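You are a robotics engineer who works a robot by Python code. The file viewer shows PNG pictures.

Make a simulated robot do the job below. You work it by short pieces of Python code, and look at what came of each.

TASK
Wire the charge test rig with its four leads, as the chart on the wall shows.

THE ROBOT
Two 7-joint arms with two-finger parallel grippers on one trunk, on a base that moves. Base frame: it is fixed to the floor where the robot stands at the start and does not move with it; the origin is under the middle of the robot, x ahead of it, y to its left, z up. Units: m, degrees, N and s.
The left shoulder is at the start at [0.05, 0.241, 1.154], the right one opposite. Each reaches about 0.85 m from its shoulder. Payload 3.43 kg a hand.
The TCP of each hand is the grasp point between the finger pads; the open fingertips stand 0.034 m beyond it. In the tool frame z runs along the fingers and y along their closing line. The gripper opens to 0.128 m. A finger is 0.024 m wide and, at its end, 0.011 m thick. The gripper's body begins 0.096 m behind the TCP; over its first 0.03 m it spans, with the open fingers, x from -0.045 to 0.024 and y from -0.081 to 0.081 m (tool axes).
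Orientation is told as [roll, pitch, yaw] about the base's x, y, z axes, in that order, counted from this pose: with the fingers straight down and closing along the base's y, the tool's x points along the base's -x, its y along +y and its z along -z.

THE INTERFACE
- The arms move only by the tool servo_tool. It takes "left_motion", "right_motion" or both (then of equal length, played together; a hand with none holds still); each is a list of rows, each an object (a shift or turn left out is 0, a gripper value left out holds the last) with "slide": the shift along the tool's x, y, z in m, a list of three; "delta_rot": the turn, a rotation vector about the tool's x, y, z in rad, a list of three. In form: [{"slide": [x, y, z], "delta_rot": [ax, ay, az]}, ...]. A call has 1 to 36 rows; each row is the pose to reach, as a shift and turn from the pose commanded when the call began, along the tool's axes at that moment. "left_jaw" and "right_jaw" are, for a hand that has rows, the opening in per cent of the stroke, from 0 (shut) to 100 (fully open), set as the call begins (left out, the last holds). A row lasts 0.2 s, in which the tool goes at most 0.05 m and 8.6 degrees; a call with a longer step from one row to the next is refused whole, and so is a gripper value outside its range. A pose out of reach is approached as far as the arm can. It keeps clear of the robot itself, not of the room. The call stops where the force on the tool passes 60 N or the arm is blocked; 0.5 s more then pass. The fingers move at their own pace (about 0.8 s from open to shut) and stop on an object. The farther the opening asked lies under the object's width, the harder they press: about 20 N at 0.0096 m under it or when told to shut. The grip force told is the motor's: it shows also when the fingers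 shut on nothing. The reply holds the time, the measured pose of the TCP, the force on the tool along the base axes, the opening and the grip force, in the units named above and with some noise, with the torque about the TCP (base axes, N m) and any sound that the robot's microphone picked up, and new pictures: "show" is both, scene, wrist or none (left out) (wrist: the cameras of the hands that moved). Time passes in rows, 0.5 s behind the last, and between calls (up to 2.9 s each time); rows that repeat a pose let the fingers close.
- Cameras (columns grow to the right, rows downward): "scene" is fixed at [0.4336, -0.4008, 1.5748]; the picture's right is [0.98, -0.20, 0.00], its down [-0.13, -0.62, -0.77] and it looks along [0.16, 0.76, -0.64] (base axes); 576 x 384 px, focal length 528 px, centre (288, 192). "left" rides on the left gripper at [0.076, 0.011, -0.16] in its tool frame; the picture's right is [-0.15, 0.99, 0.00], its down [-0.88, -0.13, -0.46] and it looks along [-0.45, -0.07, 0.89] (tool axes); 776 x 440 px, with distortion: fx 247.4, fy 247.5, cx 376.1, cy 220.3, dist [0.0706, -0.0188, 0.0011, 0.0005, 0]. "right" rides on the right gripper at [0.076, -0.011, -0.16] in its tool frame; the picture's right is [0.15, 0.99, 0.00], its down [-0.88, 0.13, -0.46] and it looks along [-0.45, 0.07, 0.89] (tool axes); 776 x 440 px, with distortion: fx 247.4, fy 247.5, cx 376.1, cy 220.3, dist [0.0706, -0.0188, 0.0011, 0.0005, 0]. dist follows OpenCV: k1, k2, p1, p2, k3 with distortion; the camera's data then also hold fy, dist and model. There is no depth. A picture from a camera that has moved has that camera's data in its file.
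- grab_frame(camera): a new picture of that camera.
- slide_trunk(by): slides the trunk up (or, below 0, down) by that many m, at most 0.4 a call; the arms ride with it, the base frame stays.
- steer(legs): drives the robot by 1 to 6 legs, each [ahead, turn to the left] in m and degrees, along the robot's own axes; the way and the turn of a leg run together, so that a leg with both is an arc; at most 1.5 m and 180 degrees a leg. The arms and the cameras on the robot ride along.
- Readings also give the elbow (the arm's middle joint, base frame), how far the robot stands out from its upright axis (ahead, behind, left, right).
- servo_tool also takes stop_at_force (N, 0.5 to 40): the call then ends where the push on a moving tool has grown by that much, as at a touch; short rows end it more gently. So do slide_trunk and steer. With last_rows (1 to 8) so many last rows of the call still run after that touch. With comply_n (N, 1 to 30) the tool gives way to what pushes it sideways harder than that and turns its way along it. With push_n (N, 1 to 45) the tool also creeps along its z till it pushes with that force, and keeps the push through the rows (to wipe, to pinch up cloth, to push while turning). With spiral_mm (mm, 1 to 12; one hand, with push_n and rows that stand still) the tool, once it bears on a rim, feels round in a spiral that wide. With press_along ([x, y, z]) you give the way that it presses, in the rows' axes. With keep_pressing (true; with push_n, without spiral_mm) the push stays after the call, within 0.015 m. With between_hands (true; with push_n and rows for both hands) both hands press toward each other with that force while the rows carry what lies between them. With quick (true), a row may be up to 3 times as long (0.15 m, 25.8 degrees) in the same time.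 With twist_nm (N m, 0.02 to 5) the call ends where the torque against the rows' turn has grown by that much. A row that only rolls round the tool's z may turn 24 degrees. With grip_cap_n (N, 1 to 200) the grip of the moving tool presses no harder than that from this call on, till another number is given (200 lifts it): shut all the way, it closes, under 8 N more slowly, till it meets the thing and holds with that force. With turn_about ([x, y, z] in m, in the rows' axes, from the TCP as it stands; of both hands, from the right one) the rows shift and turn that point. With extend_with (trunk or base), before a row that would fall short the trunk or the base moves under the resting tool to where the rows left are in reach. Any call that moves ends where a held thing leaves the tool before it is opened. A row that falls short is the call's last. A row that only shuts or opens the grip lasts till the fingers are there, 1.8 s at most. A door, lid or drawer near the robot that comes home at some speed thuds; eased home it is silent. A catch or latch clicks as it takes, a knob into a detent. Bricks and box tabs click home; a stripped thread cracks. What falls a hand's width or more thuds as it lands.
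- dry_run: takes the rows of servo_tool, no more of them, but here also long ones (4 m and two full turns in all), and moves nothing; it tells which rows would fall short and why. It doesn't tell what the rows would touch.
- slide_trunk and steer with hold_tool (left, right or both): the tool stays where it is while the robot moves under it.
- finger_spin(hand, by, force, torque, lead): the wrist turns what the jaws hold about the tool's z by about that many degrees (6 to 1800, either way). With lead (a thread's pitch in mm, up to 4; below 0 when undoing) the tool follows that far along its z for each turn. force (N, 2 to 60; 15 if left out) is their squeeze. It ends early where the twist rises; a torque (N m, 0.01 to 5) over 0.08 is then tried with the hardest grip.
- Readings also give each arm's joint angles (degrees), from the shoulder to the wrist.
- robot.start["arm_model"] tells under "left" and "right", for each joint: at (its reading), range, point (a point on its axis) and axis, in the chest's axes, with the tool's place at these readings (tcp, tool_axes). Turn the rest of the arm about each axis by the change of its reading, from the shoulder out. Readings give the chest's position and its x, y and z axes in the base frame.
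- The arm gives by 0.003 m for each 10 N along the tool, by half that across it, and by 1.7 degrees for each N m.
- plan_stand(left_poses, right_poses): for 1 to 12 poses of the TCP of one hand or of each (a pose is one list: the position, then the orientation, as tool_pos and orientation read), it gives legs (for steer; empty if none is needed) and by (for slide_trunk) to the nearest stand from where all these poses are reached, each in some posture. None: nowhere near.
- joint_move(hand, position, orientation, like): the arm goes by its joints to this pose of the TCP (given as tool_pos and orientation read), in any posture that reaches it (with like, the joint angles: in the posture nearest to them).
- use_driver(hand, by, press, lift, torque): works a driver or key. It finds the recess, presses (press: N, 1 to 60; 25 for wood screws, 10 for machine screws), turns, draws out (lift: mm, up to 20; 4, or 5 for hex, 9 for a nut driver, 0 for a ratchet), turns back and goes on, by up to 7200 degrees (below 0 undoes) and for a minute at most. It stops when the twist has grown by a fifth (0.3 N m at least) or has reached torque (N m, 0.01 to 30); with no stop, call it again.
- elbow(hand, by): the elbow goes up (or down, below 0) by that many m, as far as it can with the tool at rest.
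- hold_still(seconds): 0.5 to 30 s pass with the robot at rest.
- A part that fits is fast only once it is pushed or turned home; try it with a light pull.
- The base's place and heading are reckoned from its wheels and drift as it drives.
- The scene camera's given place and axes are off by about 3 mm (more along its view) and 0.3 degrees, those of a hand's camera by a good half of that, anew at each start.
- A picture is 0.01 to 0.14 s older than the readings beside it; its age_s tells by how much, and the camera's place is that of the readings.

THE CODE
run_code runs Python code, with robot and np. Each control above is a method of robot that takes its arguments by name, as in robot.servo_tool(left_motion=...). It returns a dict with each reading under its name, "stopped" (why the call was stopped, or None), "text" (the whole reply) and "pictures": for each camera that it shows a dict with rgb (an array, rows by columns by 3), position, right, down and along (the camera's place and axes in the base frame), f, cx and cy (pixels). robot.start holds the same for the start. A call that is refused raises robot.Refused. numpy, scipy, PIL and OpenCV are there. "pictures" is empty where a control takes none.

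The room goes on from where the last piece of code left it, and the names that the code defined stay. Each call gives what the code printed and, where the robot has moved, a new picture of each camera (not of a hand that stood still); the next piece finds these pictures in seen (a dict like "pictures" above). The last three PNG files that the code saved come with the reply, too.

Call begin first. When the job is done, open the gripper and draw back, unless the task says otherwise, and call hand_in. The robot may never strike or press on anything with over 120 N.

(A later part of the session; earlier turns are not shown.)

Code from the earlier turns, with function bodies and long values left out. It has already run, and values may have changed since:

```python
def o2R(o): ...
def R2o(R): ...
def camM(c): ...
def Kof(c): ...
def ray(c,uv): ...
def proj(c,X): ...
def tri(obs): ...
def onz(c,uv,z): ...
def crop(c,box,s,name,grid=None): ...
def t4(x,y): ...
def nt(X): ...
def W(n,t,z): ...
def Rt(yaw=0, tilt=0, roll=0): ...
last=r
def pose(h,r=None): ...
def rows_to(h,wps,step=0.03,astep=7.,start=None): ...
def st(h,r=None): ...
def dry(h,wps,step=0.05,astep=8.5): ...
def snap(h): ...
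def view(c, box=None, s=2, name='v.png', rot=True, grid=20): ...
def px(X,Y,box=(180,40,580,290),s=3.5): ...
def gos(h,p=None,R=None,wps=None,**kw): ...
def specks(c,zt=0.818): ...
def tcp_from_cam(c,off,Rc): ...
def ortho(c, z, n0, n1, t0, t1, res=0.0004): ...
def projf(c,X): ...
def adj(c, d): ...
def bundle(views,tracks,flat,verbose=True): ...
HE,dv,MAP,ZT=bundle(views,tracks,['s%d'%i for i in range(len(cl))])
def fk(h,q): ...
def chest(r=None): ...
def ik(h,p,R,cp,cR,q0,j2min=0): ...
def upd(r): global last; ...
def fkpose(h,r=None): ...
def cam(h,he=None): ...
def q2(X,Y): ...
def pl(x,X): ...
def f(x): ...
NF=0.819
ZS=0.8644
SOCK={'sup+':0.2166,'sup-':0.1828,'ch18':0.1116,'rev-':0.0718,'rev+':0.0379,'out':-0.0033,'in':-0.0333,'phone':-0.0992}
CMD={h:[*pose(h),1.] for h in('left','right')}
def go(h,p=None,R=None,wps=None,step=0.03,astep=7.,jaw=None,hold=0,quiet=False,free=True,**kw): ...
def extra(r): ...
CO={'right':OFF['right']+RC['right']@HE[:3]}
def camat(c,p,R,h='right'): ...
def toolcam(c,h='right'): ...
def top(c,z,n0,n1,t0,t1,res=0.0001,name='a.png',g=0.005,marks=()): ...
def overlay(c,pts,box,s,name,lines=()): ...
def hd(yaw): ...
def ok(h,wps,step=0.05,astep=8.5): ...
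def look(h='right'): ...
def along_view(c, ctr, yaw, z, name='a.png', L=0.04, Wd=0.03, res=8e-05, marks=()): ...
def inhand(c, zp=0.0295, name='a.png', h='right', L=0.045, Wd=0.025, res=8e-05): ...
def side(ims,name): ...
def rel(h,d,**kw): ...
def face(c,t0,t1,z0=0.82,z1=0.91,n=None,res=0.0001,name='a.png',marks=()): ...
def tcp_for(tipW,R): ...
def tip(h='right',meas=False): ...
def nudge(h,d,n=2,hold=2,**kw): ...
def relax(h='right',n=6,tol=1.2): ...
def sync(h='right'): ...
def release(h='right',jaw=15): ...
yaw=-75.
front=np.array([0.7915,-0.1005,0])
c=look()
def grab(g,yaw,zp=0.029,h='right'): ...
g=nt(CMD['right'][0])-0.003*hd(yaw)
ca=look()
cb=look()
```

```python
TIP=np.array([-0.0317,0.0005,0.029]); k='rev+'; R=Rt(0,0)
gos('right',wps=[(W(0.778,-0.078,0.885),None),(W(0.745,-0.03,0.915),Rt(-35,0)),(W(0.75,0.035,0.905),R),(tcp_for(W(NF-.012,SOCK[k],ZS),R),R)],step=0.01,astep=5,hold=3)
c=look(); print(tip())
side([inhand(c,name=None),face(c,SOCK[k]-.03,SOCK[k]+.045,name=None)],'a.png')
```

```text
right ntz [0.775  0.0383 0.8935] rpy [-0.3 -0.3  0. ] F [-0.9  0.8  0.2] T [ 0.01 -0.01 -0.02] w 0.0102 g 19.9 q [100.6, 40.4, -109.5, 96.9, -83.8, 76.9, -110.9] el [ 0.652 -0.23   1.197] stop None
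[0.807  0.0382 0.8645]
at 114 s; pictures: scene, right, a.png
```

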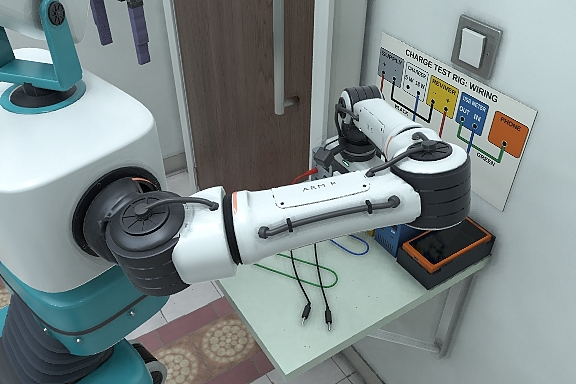

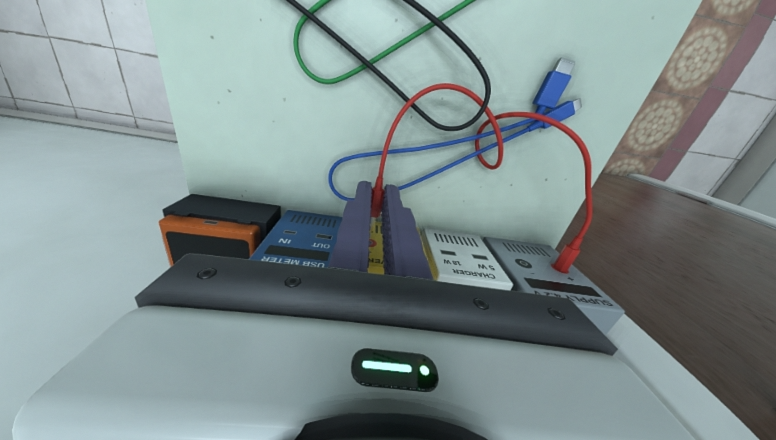

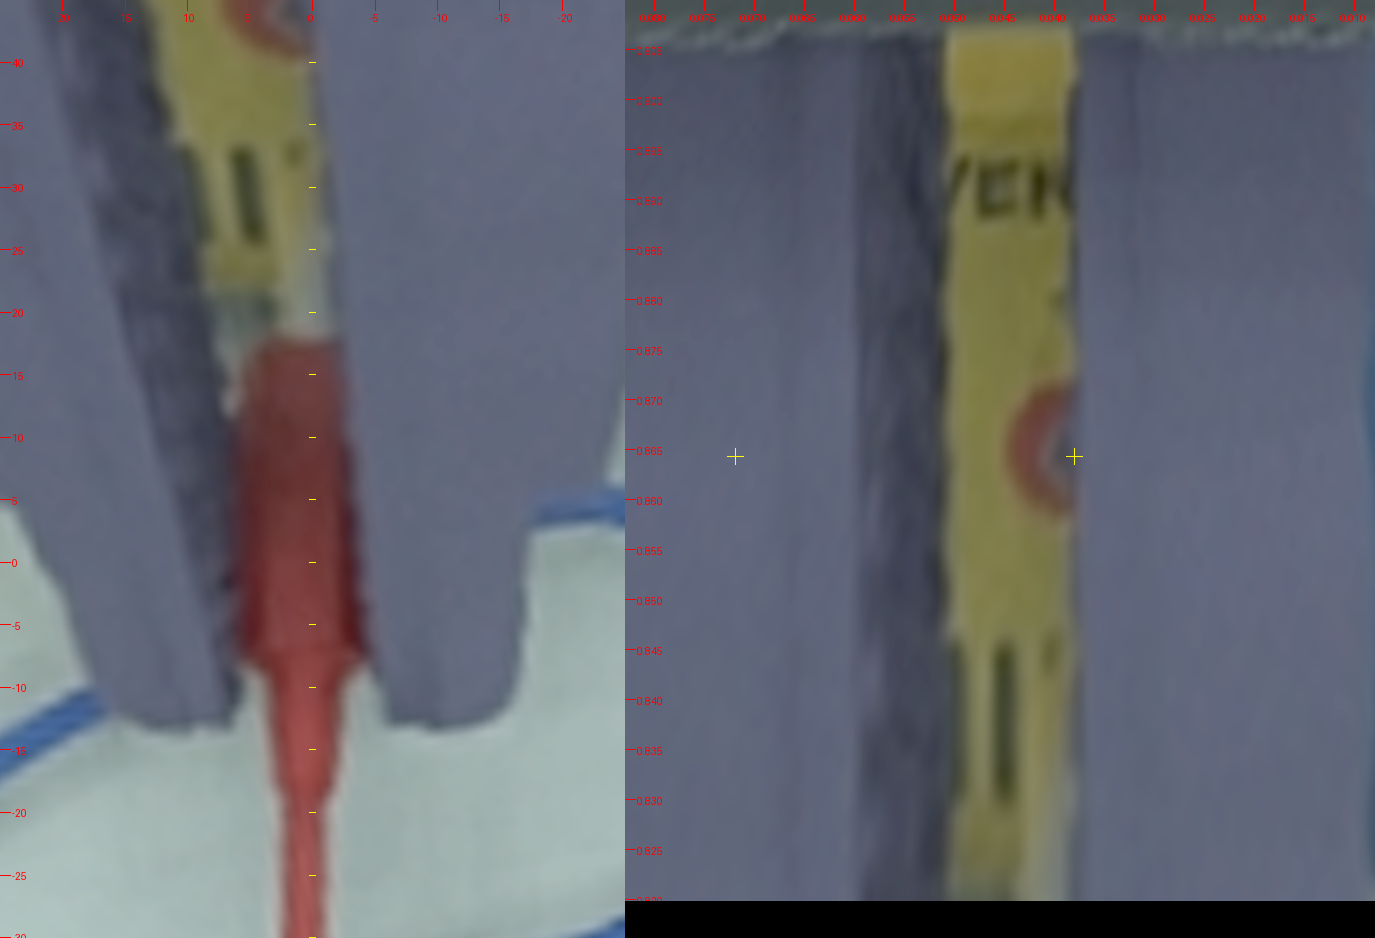

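```python
go('right',tcp_for(W(NF-.004,SOCK[k]-.0002,ZS),R),R,step=0.004,hold=2); print(tip())
r=rel('right',(0.012,0,0),step=0.0006,stop_at_force=4); print(tip(meas=True))
c=look(); side([inhand(c,name=None),face(c,SOCK[k]-.03,SOCK[k]+.03,name=None)],'a.png')
```

```text
right ntz [0.7814 0.0378 0.8931] rpy [-0.1  0.2  0. ] F [-0.5  0.3  0.2] T [-0.01  0.    0.01] w 0.0102 g 20.2 q [100.1, 39.9, -109.1, 94.7, -83.1, 77.1, -112.7] el [ 0.648 -0.223  1.195] stop None
[0.8144 0.0378 0.8643]
right ntz [0.792  0.0375 0.8933] rpy [-0.1  0.5 -0.2] F [-4.2 -0.5  1. ] T [ 0.01  0.1  -0.01] w 0.0102 g 19.9 q [99.7, 39.0, -108.7, 91.5, -82.3, 77.6, -115.1] el [ 0.651 -0.22   1.193] stop None
[0.8234 0.0379 0.864 ]
at 120 s; pictures: scene, right, a.png
```

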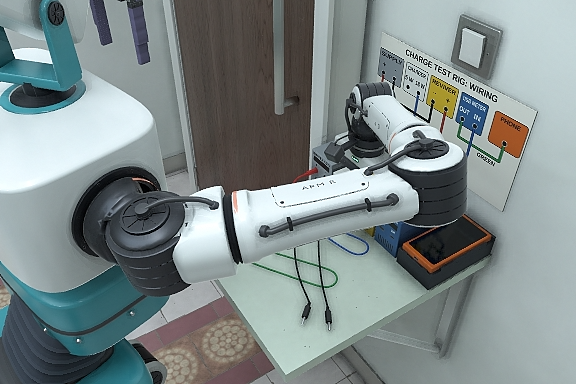

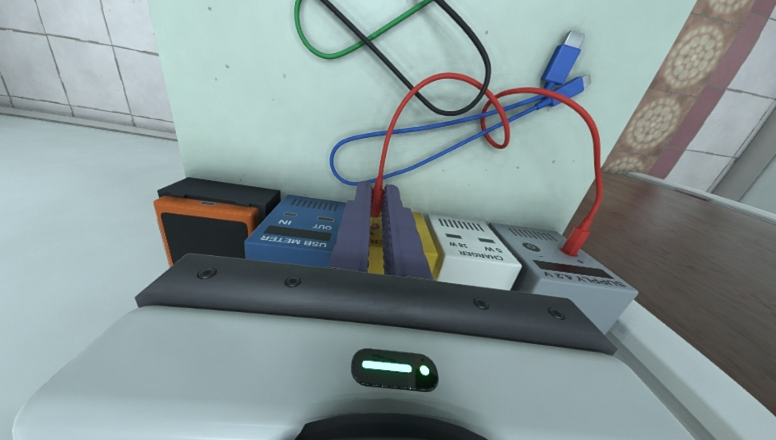

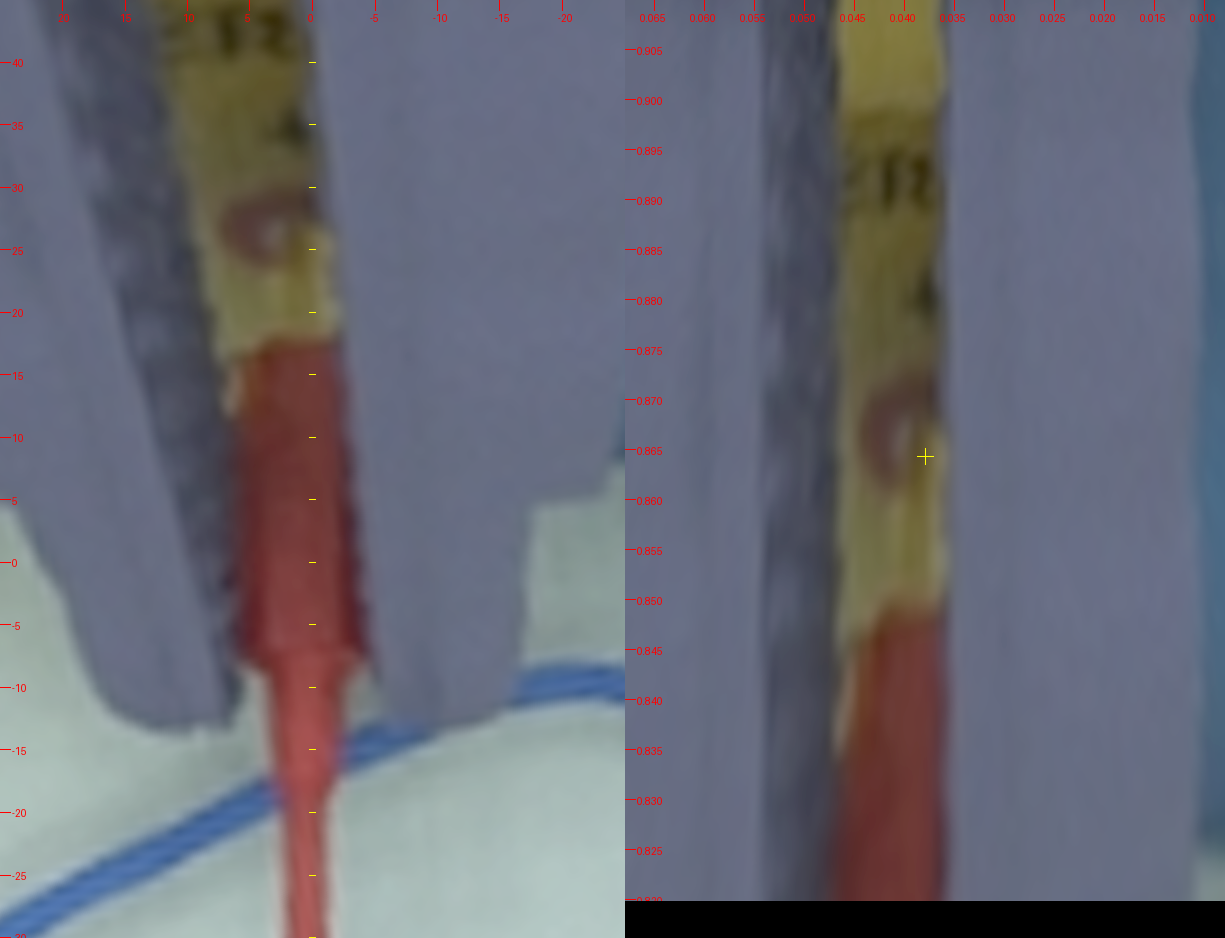

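```python
def home(fmax=13.5,nmax=16,d=0.002,h='right'):
    F=np.zeros(3)
    for i in range(nmax):
        F=nudge(h,(d,np.clip(F[1],-3,3)*0.00008,np.clip(F[2],-3,3)*0.00008))
        if F[0]<-fmax or np.abs(F[1:]).max()>8: break
home()
c=look(); inhand(c,name='a.png'); print(tip(meas=True))
```

```text
fk [0.7949 0.0361 0.8944] meas [0.796  0.0376 0.8942] F [-2.2 -0.9 -0.9] T [-0.    0.05 -0.01] w 0.0102
fk [0.7962 0.036  0.8946] meas [0.7978 0.0374 0.895 ] F [-3.9 -0.4  0. ] T [ 0.01  0.1  -0.01] w 0.0102
fk [0.7969 0.0358 0.8943] meas [0.7973 0.0375 0.8932] F [-6.  -0.4  0.7] T [ 0.01  0.15 -0.03] w 0.0102
fk [0.7977 0.0366 0.8949] meas [0.7972 0.0365 0.8938] F [-9.2  1.3  0. ] T [0.01 0.2  0.02] w 0.0102
fk [0.7982 0.0367 0.895 ] meas [0.7997 0.0377 0.8934] F [-11.3  -0.1   0.9] T [-0.05  0.28 -0.02] w 0.0102
fk [0.802  0.037  0.8948] meas [0.8035 0.0369 0.8951] F [-8.  -0.4  2.7] T [-0.04  0.18 -0.02] w 0.0102
   >> heard: snap
fk [0.8027 0.0368 0.8951] meas [0.8036 0.0368 0.8953] F [-12.2   1.1   1. ] T [-0.01  0.28 -0.03] w 0.0102
fk [0.8028 0.037  0.8939] meas [0.8039 0.0369 0.8952] F [-16.8  -2.3   4. ] T [-0.06  0.38 -0.09] w 0.0102
[0.8349 0.0373 0.8655]
at 127 s; pictures: scene, right, a.png
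```

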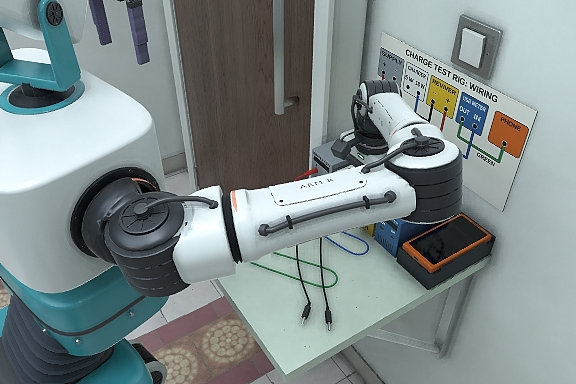

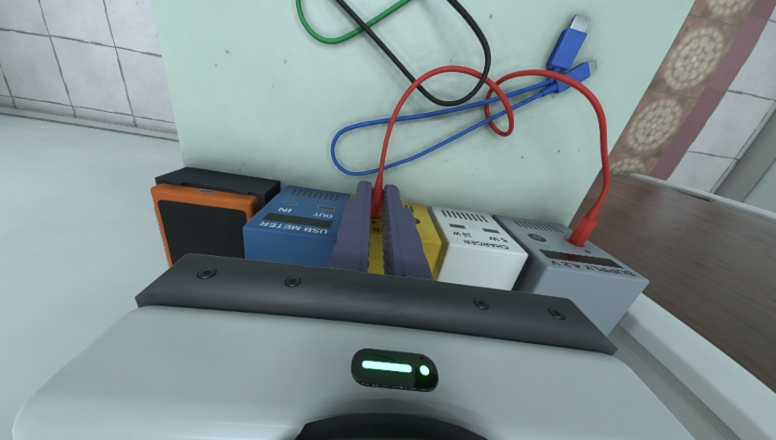

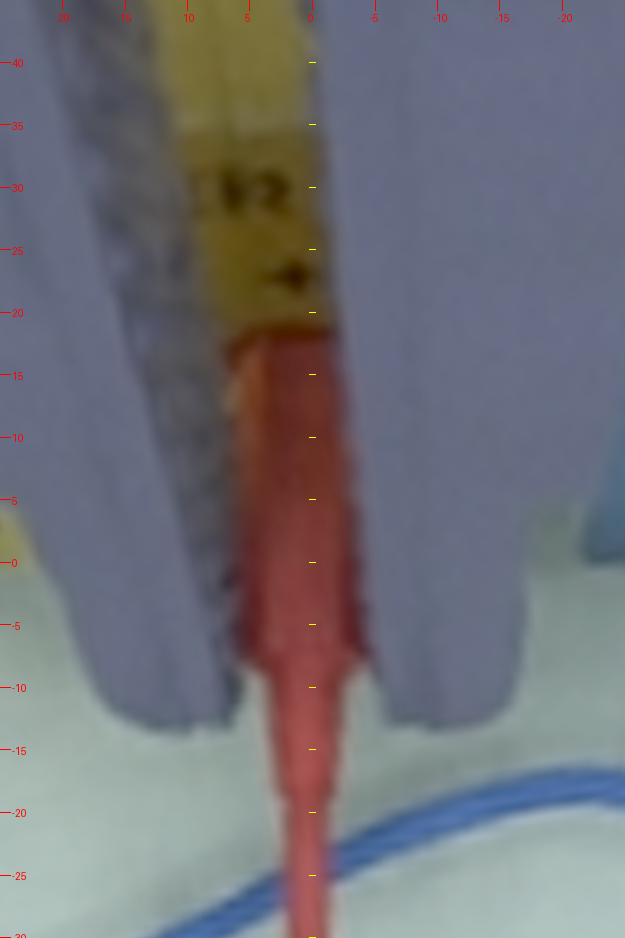

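```python
relax(); release()
gos('right',W(0.70,0.07,0.95),Rt(0,0),jaw=70,hold=3)
c=look(); view(c,(150,0,600,280),3,'a.png')
```

```text
fk [0.8027 0.0376 0.8946] meas [0.8036 0.037  0.8948] F [-4.1 -1.3  0.4] T [-0.01  0.2  -0.02] w 0.0102
fk [0.8032 0.036  0.8922] meas [0.8034 0.0368 0.8947] F [ 0.2 -1.1 -2.5] T [0.   0.12 0.02] w 0.0102
fk [0.8039 0.0359 0.8924] meas [0.8033 0.0369 0.8947] F [-0.3  0.6 -0.3] T [0.05 0.1  0.  ] w 0.0102
relaxed [ 0.2  0.6 -0.6]
right ntz [0.8033 0.0369 0.8947] rpy [-0.1  0.3 -0.1] F [-0.3 -0.2  0.6] T [ 0.06 -0.02  0.06] w 0.0192 g 0.1 q [99.1, 38.3, -108.2, 89.1, -82.4, 77.8, -116.7] el [ 0.658 -0.214  1.188] stop None
right ntz [0.7726 0.0356 0.9428] rpy [ 0.1  0.1 -0.1] F [ 0.1 -0.4  0.1] T [0.01 0.01 0.  ] w 0.0192 g 0.1 q [106.7, 41.2, -107.7, 97.2, -78.2, 82.2, -112.2] el [ 0.643 -0.23   1.217] stop None
right ntz [0.6994 0.0701 0.9506] rpy [ 0.   0.  -0.1] F [-0.3  0.1  0.4] T [ 0.03 -0.    0.01] w 0.0895 g 0.0 q [109.3, 38.9, -107.0, 110.6, -77.6, 80.8, -97.0] el [ 0.642 -0.222  1.229] stop None
at 138 s; pictures: scene, right, a.png
```

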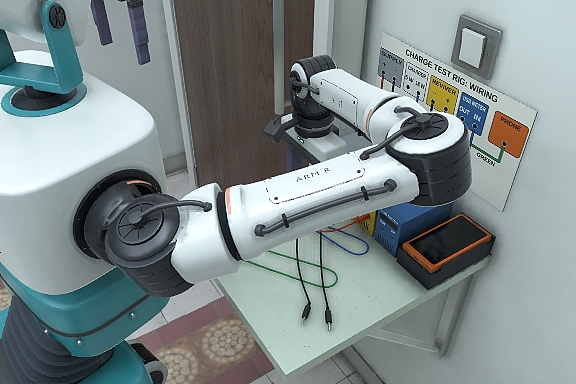

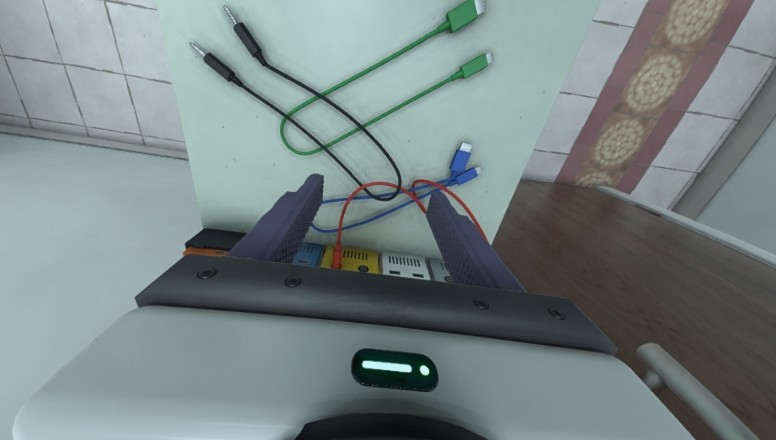

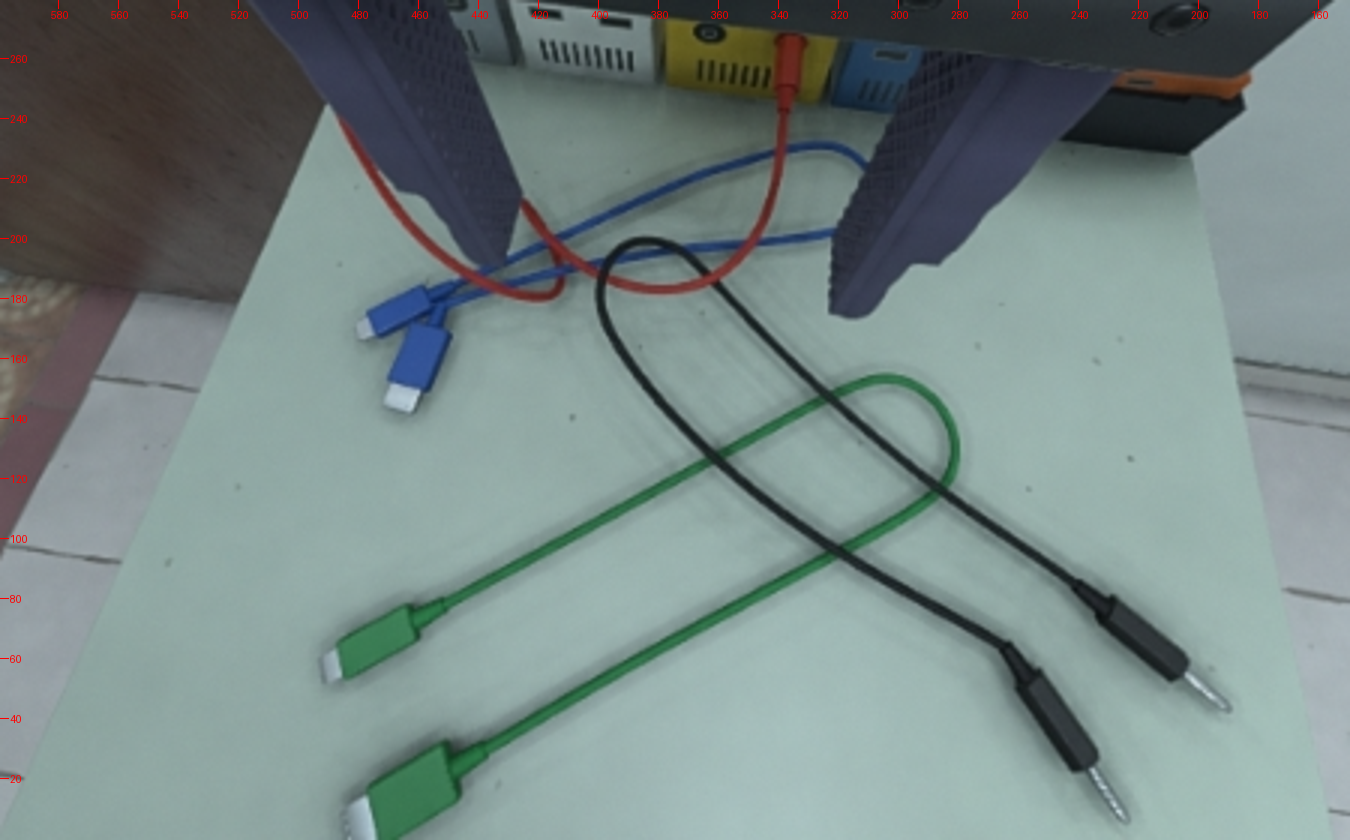

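```python
gos('right',W(0.64,0.0,1.06),Rt(0,0),jaw=30,hold=1)
q=np.array(last['right_joint angles']); qf=q.copy(); qf[4]+=180; qf[5]*=-1; qf[6]+=180
cp,cR=chest()
for a in np.linspace(0,1,9):
    p,Rr,pts=fk('right',q+(qf-q)*a); print(nt(cp+cR@(p+Rr[:,2]*.034)),nt(cp+cR@(p+Rr@CO['right'])))
print(qf)
```

```text
right ntz [ 0.6378 -0.0004  1.057 ] rpy [ 0.2 -0.2 -0.1] F [-0.4  1.4 -0.4] T [-0.   -0.01  0.01] w 0.0382 g 0.0 q [123.1, 53.6, -98.9, 123.8, -64.2, 94.1, -95.9] el [ 0.586 -0.295  1.262] stop None
[0.6372 0.0002 1.0239] [ 0.5591 -0.0111  1.2212]
[0.551  0.116  1.0654] [0.5444 0.0465 1.2661]
[0.5174 0.2069 1.1673] [0.5785 0.0826 1.3284]
[0.5626 0.2588 1.2703] [0.653  0.0858 1.3543]
[0.6634 0.2679 1.3136] [0.7181 0.0626 1.3185]
[0.7607 0.2383 1.2713] [0.7272 0.0297 1.2485]
[0.7953 0.1782 1.1686] [0.6782 0.0031 1.1965]
[0.7448 0.096  1.0664] [ 0.6094 -0.0097  1.1915]
[0.6372 0.0002 1.024 ] [ 0.5591 -0.011   1.2213]
[123.1  53.6 -98.9 123.8 115.8 -94.1  84.1]
at 139 s; pictures: scene, right
```

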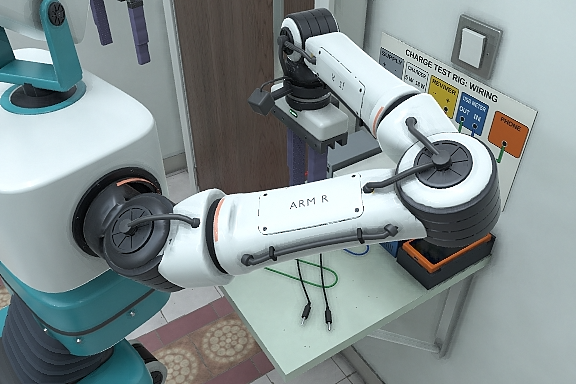

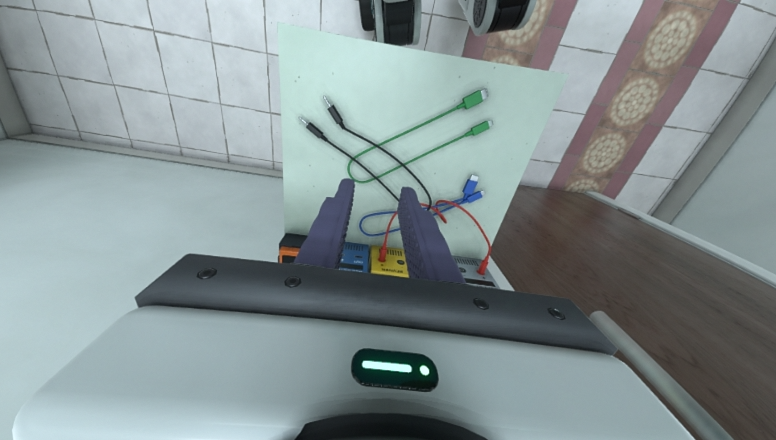

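```python
def jm(h,q):
    cp,cR=chest(); p,Rr,_=fk(h,q)
    try:
        r=upd(robot.joint_move(hand=h,position=(cp+cR@p).tolist(),orientation=R2o(cR@Rr).tolist(),like=[float(x) for x in q])); st(h); extra(r); sync(h); return True
    except robot.Refused as e: print('refused',e); return False
for a in (0.25,0.5,0.75,1.0):
    qq=q+(qf-q)*a
    if a==0.5: continue
    if not jm('right',qq): break
```

```text
right ntz [0.5328 0.1816 1.1838] rpy [ -2.9  62.1 -63.6] F [0.1 0.1 0.4] T [ 0.01 -0.04 -0.01] w 0.0382 g 0.0 q [118.4, 54.0, -93.7, 124.1, -23.3, 47.6, -47.3] el [ 0.596 -0.297  1.254] stop None
right ntz [0.7752 0.1538 1.1854] rpy [-24.7 -59.2  76.4] F [-0.6 -0.1 -0.1] T [-0.   -0.01  0.02] w 0.0382 g 0.1 q [118.6, 54.2, -93.4, 123.7, 70.9, -49.8, 37.3] el [ 0.592 -0.297  1.253] stop None
right ntz [0.6381 0.0005 1.0576] rpy [ 0.1 -0.5  0.1] F [ 0.2  0.6 -0.8] T [ 0.05  0.04 -0.01] w 0.0382 g 0.1 q [122.5, 53.7, -97.6, 123.7, 115.8, -94.9, 84.3] el [ 0.59  -0.295  1.258] stop None
at 145 s; pictures: scene
```

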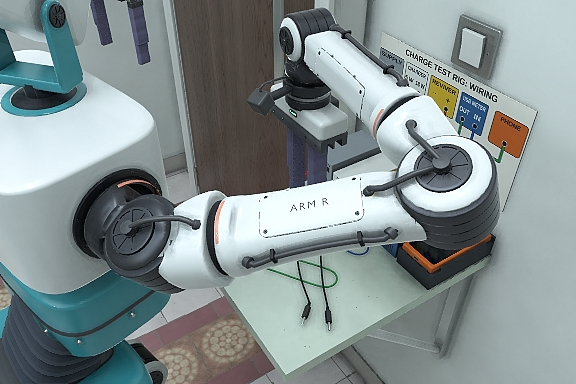

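```python
gos('right',wps=[(W(0.64,0.10,0.98),Rt(80,0)),(W(0.62,0.17,0.91),Rt(150,0))],jaw=50,hold=3)
c=look(); top(c,ZT+.004,0.62,0.74,0.09,0.22,name='a.png'); view(c,(200,0,560,260),3.5,'b.png')
```

```text
right ntz [0.6198 0.1695 0.9107] rpy [ -0.2   0.  150. ] F [ 0.3  1.  -0.3] T [-0.   -0.01  0.  ] w 0.0643 g 0.0 q [96.2, 21.2, -97.5, 111.5, 93.4, -83.0, -45.8] el [ 0.675 -0.125  1.18 ] stop None
at 151 s; pictures: scene, right, a.png, b.png
```

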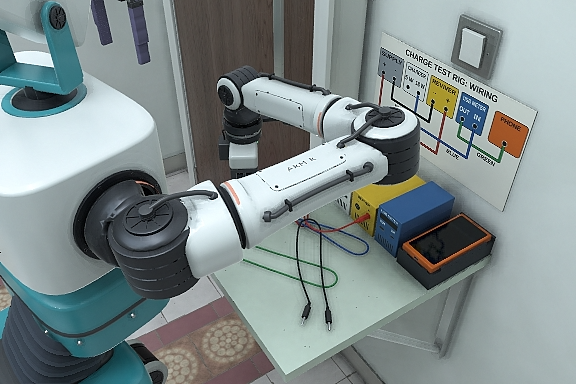

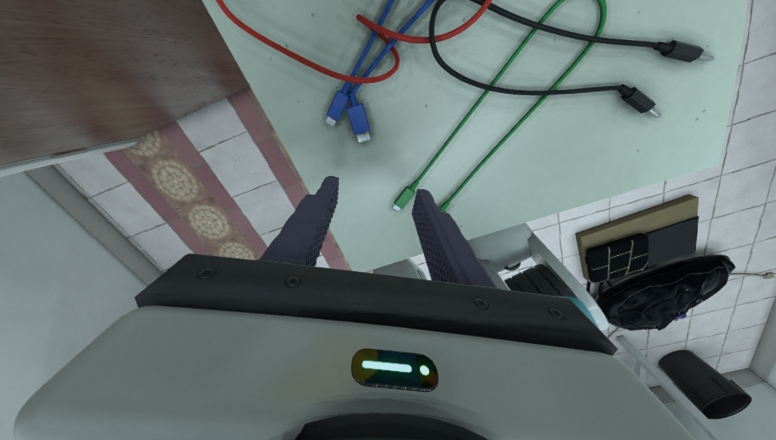

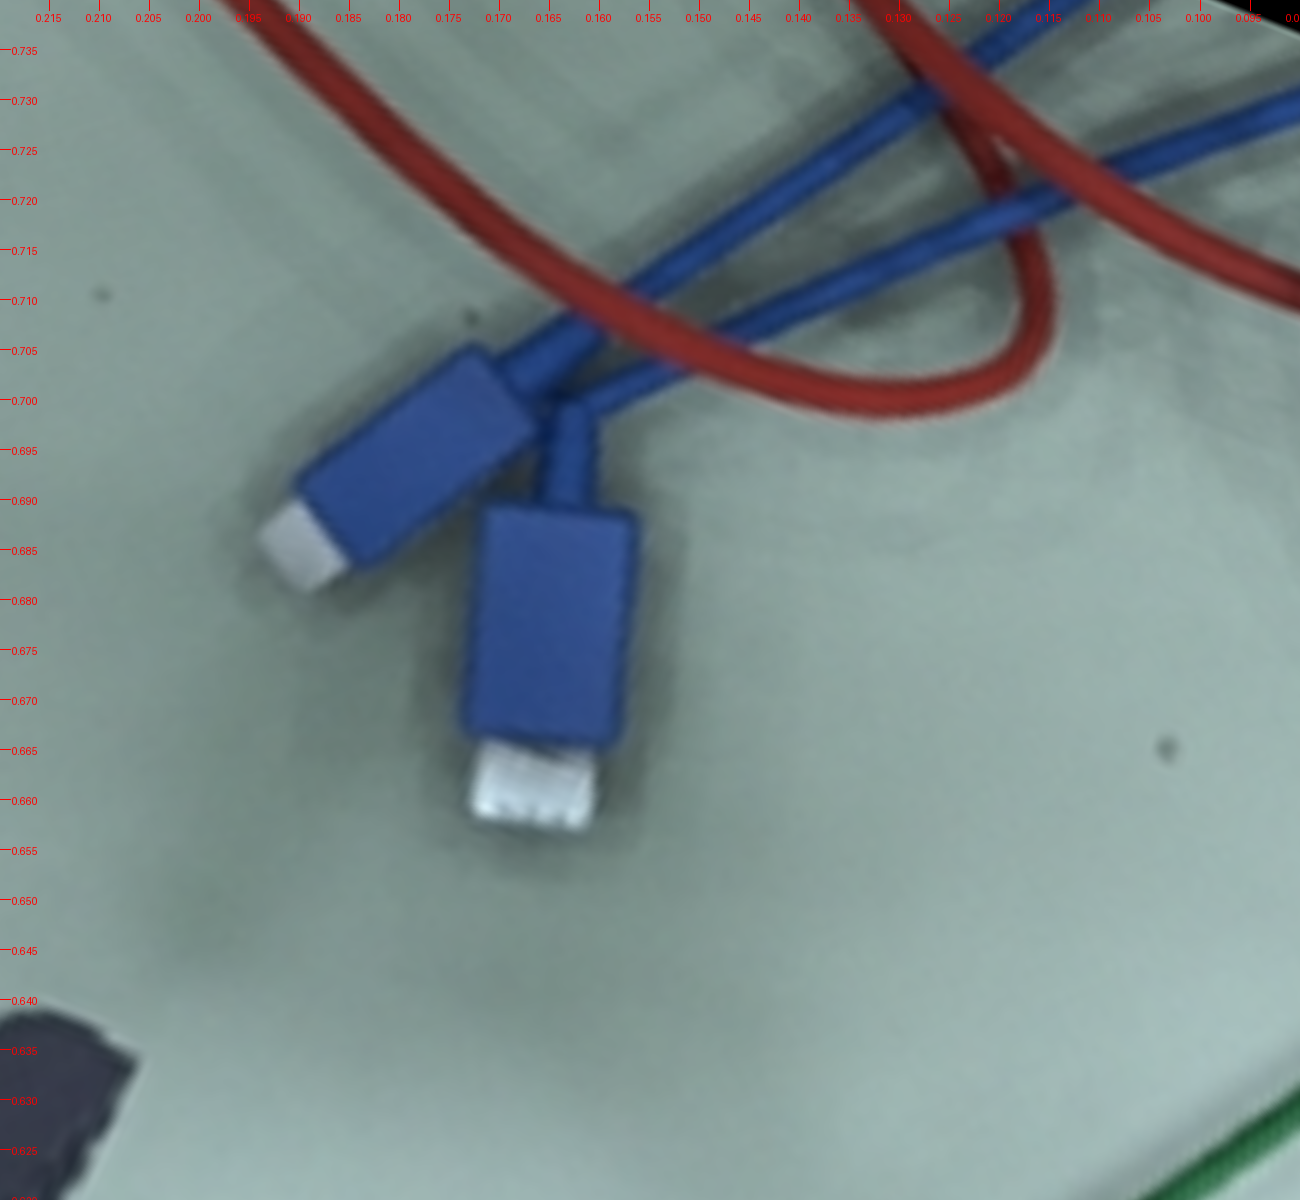

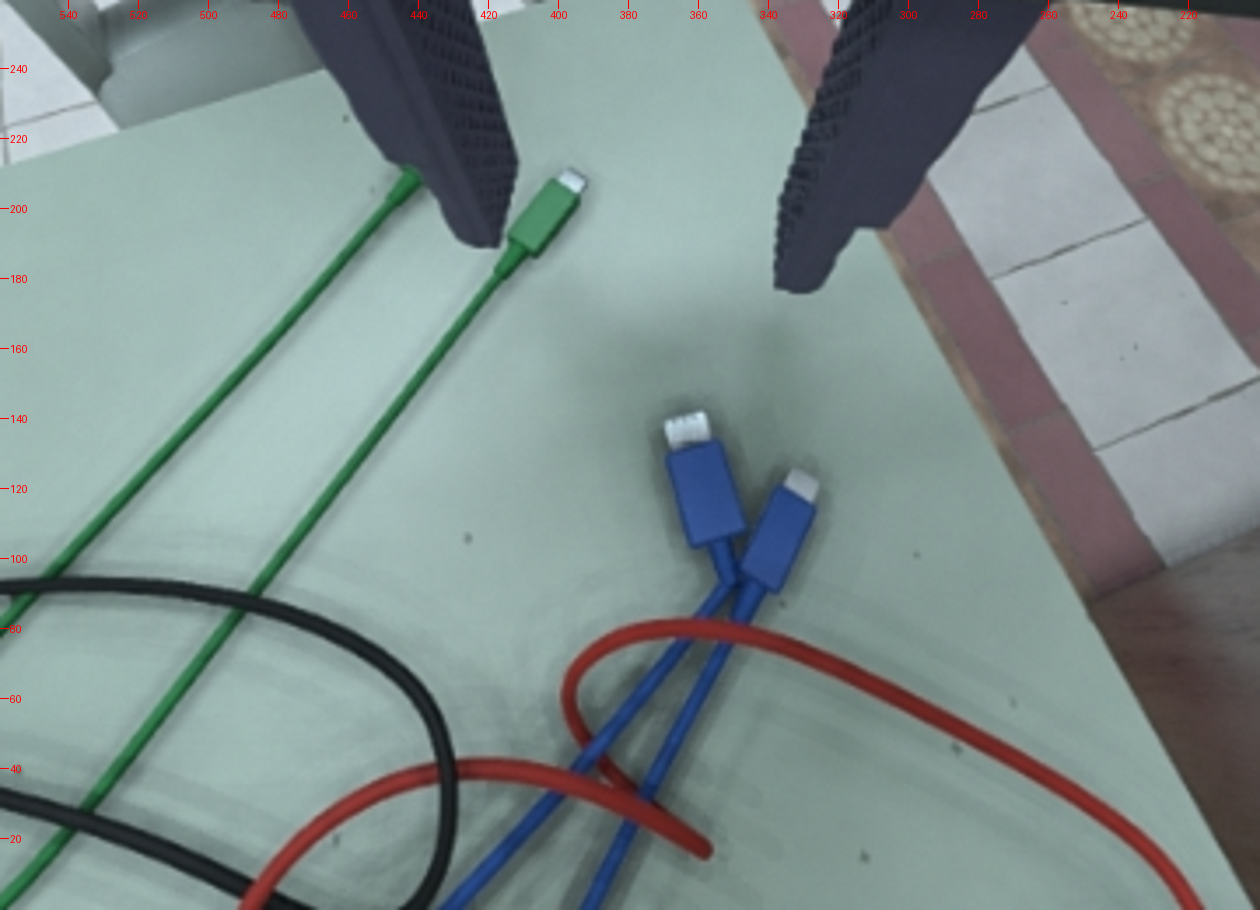

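```python
yaw=175.; g=np.array([0.664,0.1658,0])
gos('right',wps=[(W(g[0],g[1],0.90),Rt(yaw,0)),(W(g[0],g[1],ZT+.034+.018),None)],jaw=18,hold=3,step=0.01)
c=look(); along_view(c,g,yaw,ZT+.004)
```

```text
right ntz [0.6623 0.1641 0.8704] rpy [  0.3  -0.5 174.6] F [-0.3  0.1  0.1] T [ 0.01 -0.01 -0.02] w 0.0235 g 0.1 q [91.8, 22.3, -100.2, 103.5, 89.9, -80.6, -79.0] el [ 0.675 -0.131  1.156] stop None
at 153 s; pictures: scene, right, a.png
```

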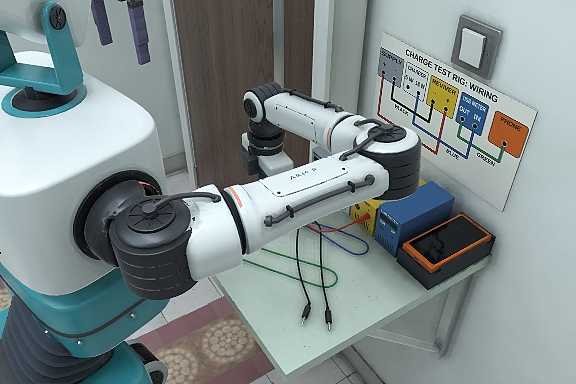

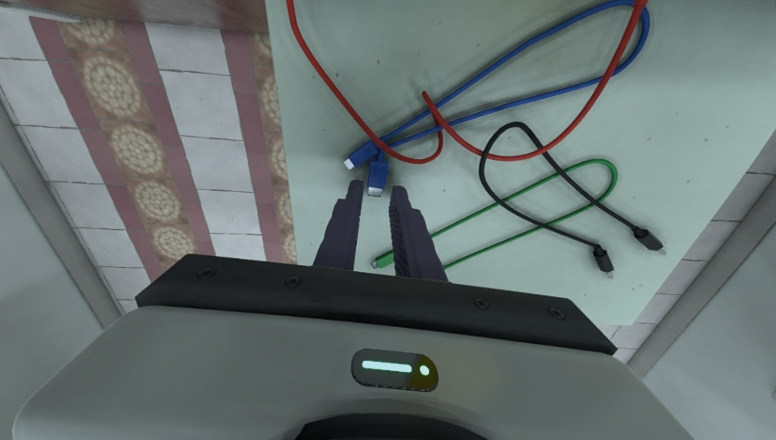

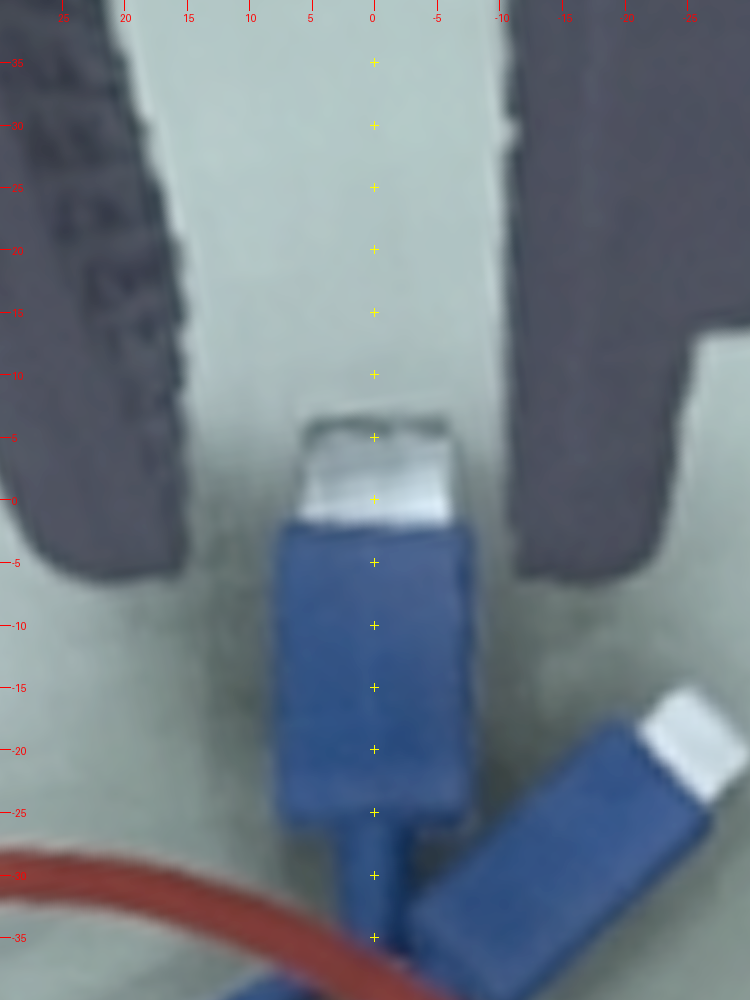

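```python
g=g-0.0015*hd(yaw)
ca,cb=grab(g,yaw,0.030)
assert 0.012<last['right_width']<0.018
rel('right',(0,0,0.003),hold=1,quiet=True)
gos('right',W(0.620,0.180,ZT+.034+.003),Rt(150,0),step=0.005,astep=3,hold=2)
r=go('right',W(0.620,0.180,ZT+.034-.003),None,step=0.0005,stop_at_force=2.5)
rel('right',(0,0,0),jaw=19,hold=3)
rel('right',(0.0,0,0.018),hold=2,step=0.006)
c=look(); g=nt(CMD['right'][0]); yaw=150; along_view(c,g,yaw,ZT+.004,name='b.png')
```

```text
right ntz [0.6657 0.1675 0.8541] rpy [  0.    0.2 175.2] F [-0.1 -0.2  0.5] T [-0.01  0.04  0.05] w 0.0234 g 0.0 q [90.1, 21.9, -101.3, 102.9, 87.4, -79.1, -79.3] el [ 0.677 -0.131  1.147] stop stopped in row 10 (right hand): the force on the tool changed by as much as was asked; the commanded pose now lies on the row's line, as far along as the tool got
[0.6664 0.1659 0.854 ]
right ntz [0.6661 0.1665 0.8552] rpy [  0.    0.2 175.2] F [ 0.4 -0.3  0.8] T [0.01 0.01 0.01] w 0.0148 g 20.3 q [90.2, 21.9, -101.2, 103.0, 87.5, -79.2, -79.3] el [ 0.674 -0.131  1.15 ] stop None
right ntz [0.6192 0.1798 0.8567] rpy [  0.2  -0.1 150. ] F [ 0.4 -0.7  0.7] T [-0.02 -0.01  0.  ] w 0.0148 g 20.4 q [89.2, 18.6, -100.1, 108.5, 86.1, -80.6, -45.1] el [ 0.675 -0.112  1.144] stop None
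right ntz [0.6197 0.1788 0.8546] rpy [  0.2  -0.1 150. ] F [-0.5  0.4 -0.5] T [ 0.02 -0.02  0.02] w 0.0148 g 20.2 q [88.9, 18.7, -100.3, 108.4, 85.8, -80.4, -45.3] el [ 0.676 -0.112  1.143] stop stopped in row 8 (right hand): the force on the tool changed by as much as was asked; the commanded pose now lies on the row's line, as far along as the tool got
   >> stopped in row 8 (right hand): the force on the tool changed by as much as was asked; the commanded pose now lies on the row's line, as far along as the tool got
right ntz [0.6197 0.1788 0.8546] rpy [  0.2  -0.1 150. ] F [-0.9 -0.3  0.8] T [-0.03 -0.03  0.03] w 0.0241 g 0.0 q [88.9, 18.7, -100.3, 108.4, 85.8, -80.4, -45.3] el [ 0.676 -0.112  1.143] stop None
right ntz [0.6174 0.1788 0.8706] rpy [  0.2  -0.1 150. ] F [ 0.7 -0.5 -0.4] T [0.01 0.04 0.02] w 0.0241 g 0.1 q [90.4, 18.9, -98.6, 109.1, 87.7, -82.0, -45.1] el [ 0.676 -0.111  1.151] stop None
at 167 s; pictures: scene, right, a.png, b.png
```

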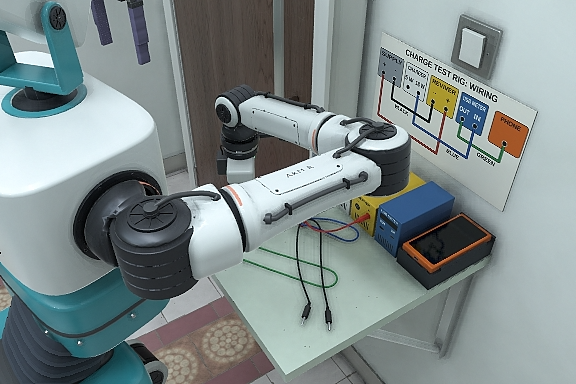

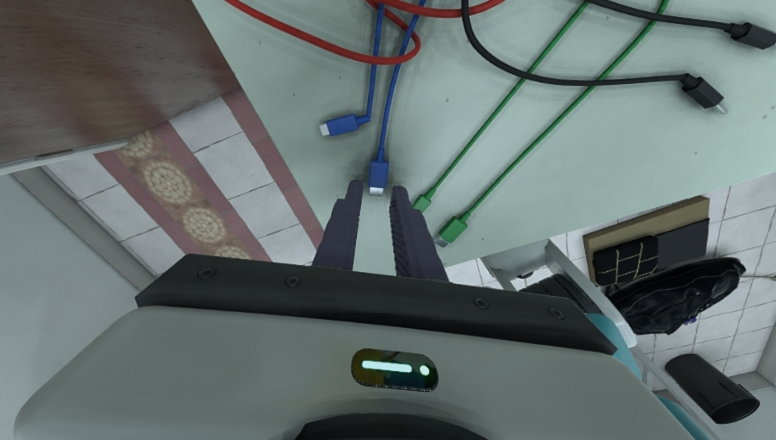

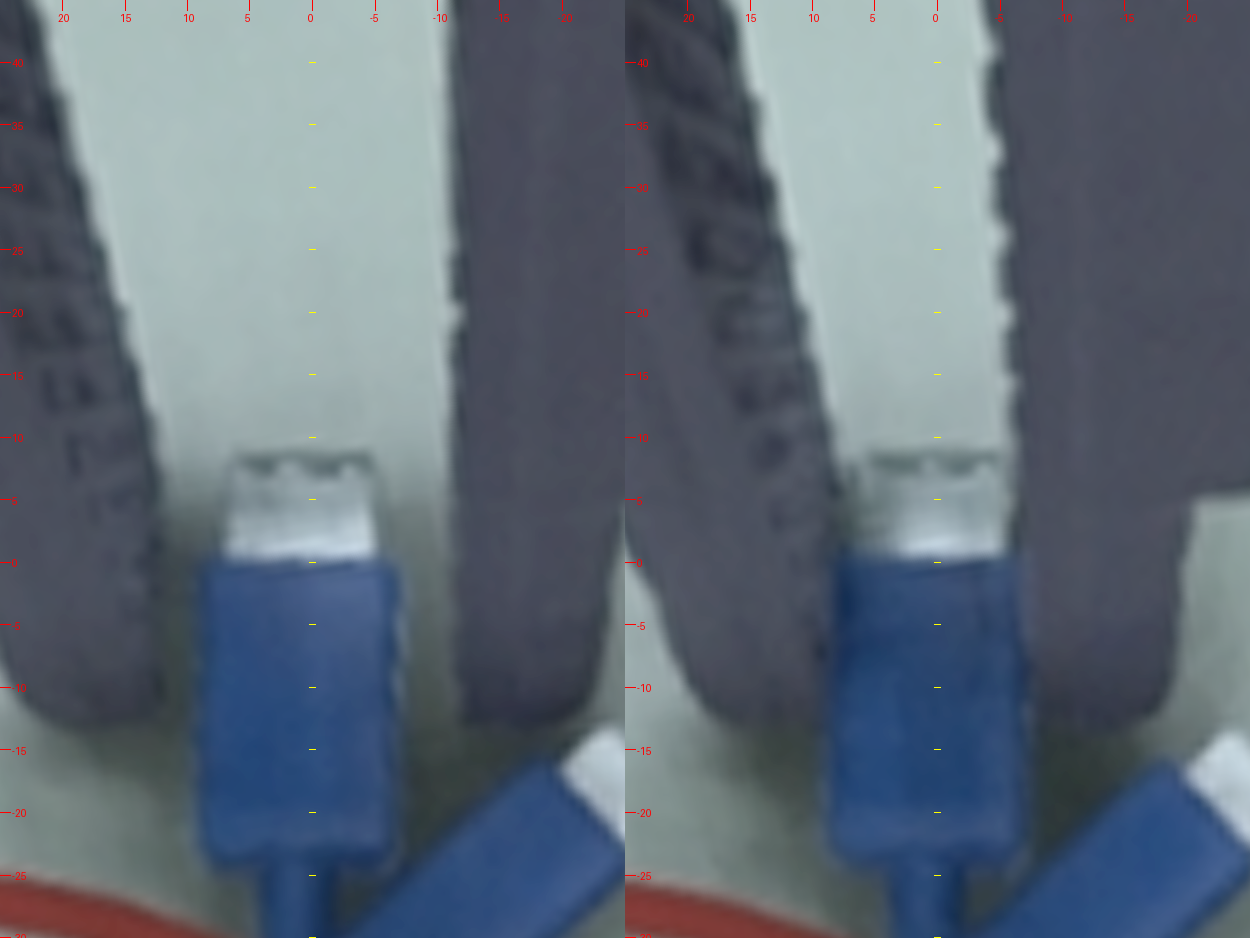

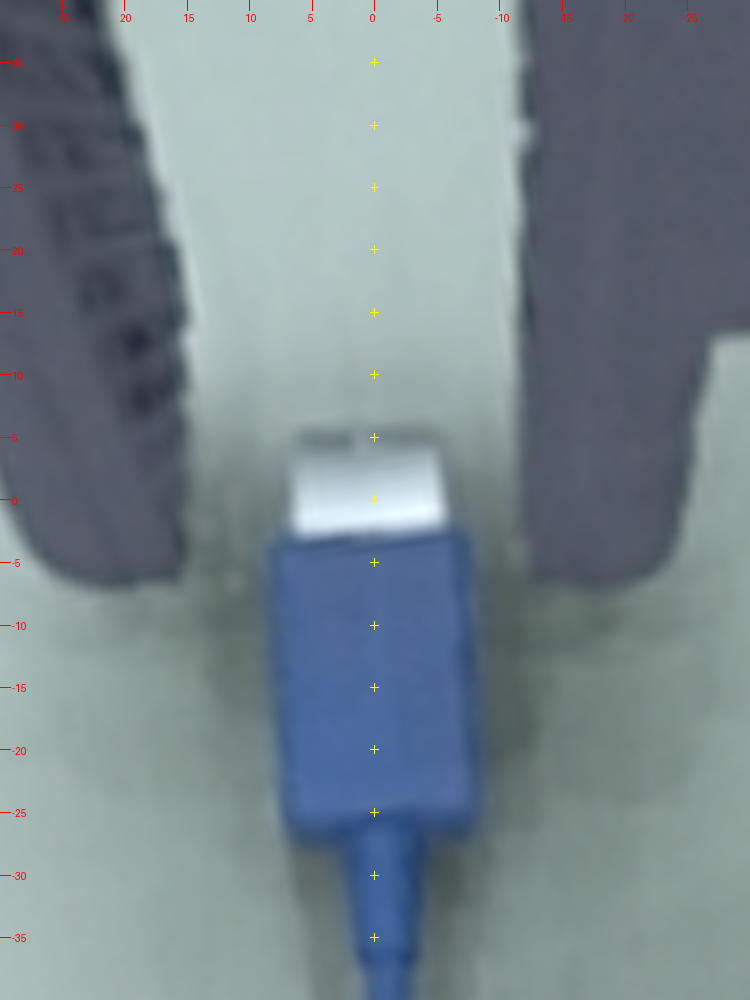

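```python
g=g-0.0193*hd(150)-0.0002*hd(240); yaw=152.3
ca,cb=grab(g,yaw,0.030)
```

```text
right ntz [0.636  0.1695 0.8544] rpy [  0.   0. 152.] F [-0.1 -0.3  1.1] T [-0.03 -0.07 -0.02] w 0.0241 g 0.1 q [88.6, 21.2, -99.9, 107.7, 85.6, -80.5, -50.6] el [ 0.674 -0.125  1.142] stop stopped in row 7 (right hand): the force on the tool changed by as much as was asked; the commanded pose now lies on the row's line, as far along as the tool got
[0.6358 0.1687 0.8537]
right ntz [0.6376 0.1692 0.8545] rpy [  0.   0. 152.] F [-0.5 -0.1 -0.2] T [ 0.   -0.02  0.03] w 0.0152 g 19.5 q [88.6, 21.3, -99.9, 107.6, 85.6, -80.4, -50.8] el [ 0.672 -0.127  1.137] stop None
at 173 s; pictures: scene, right, a.png
```

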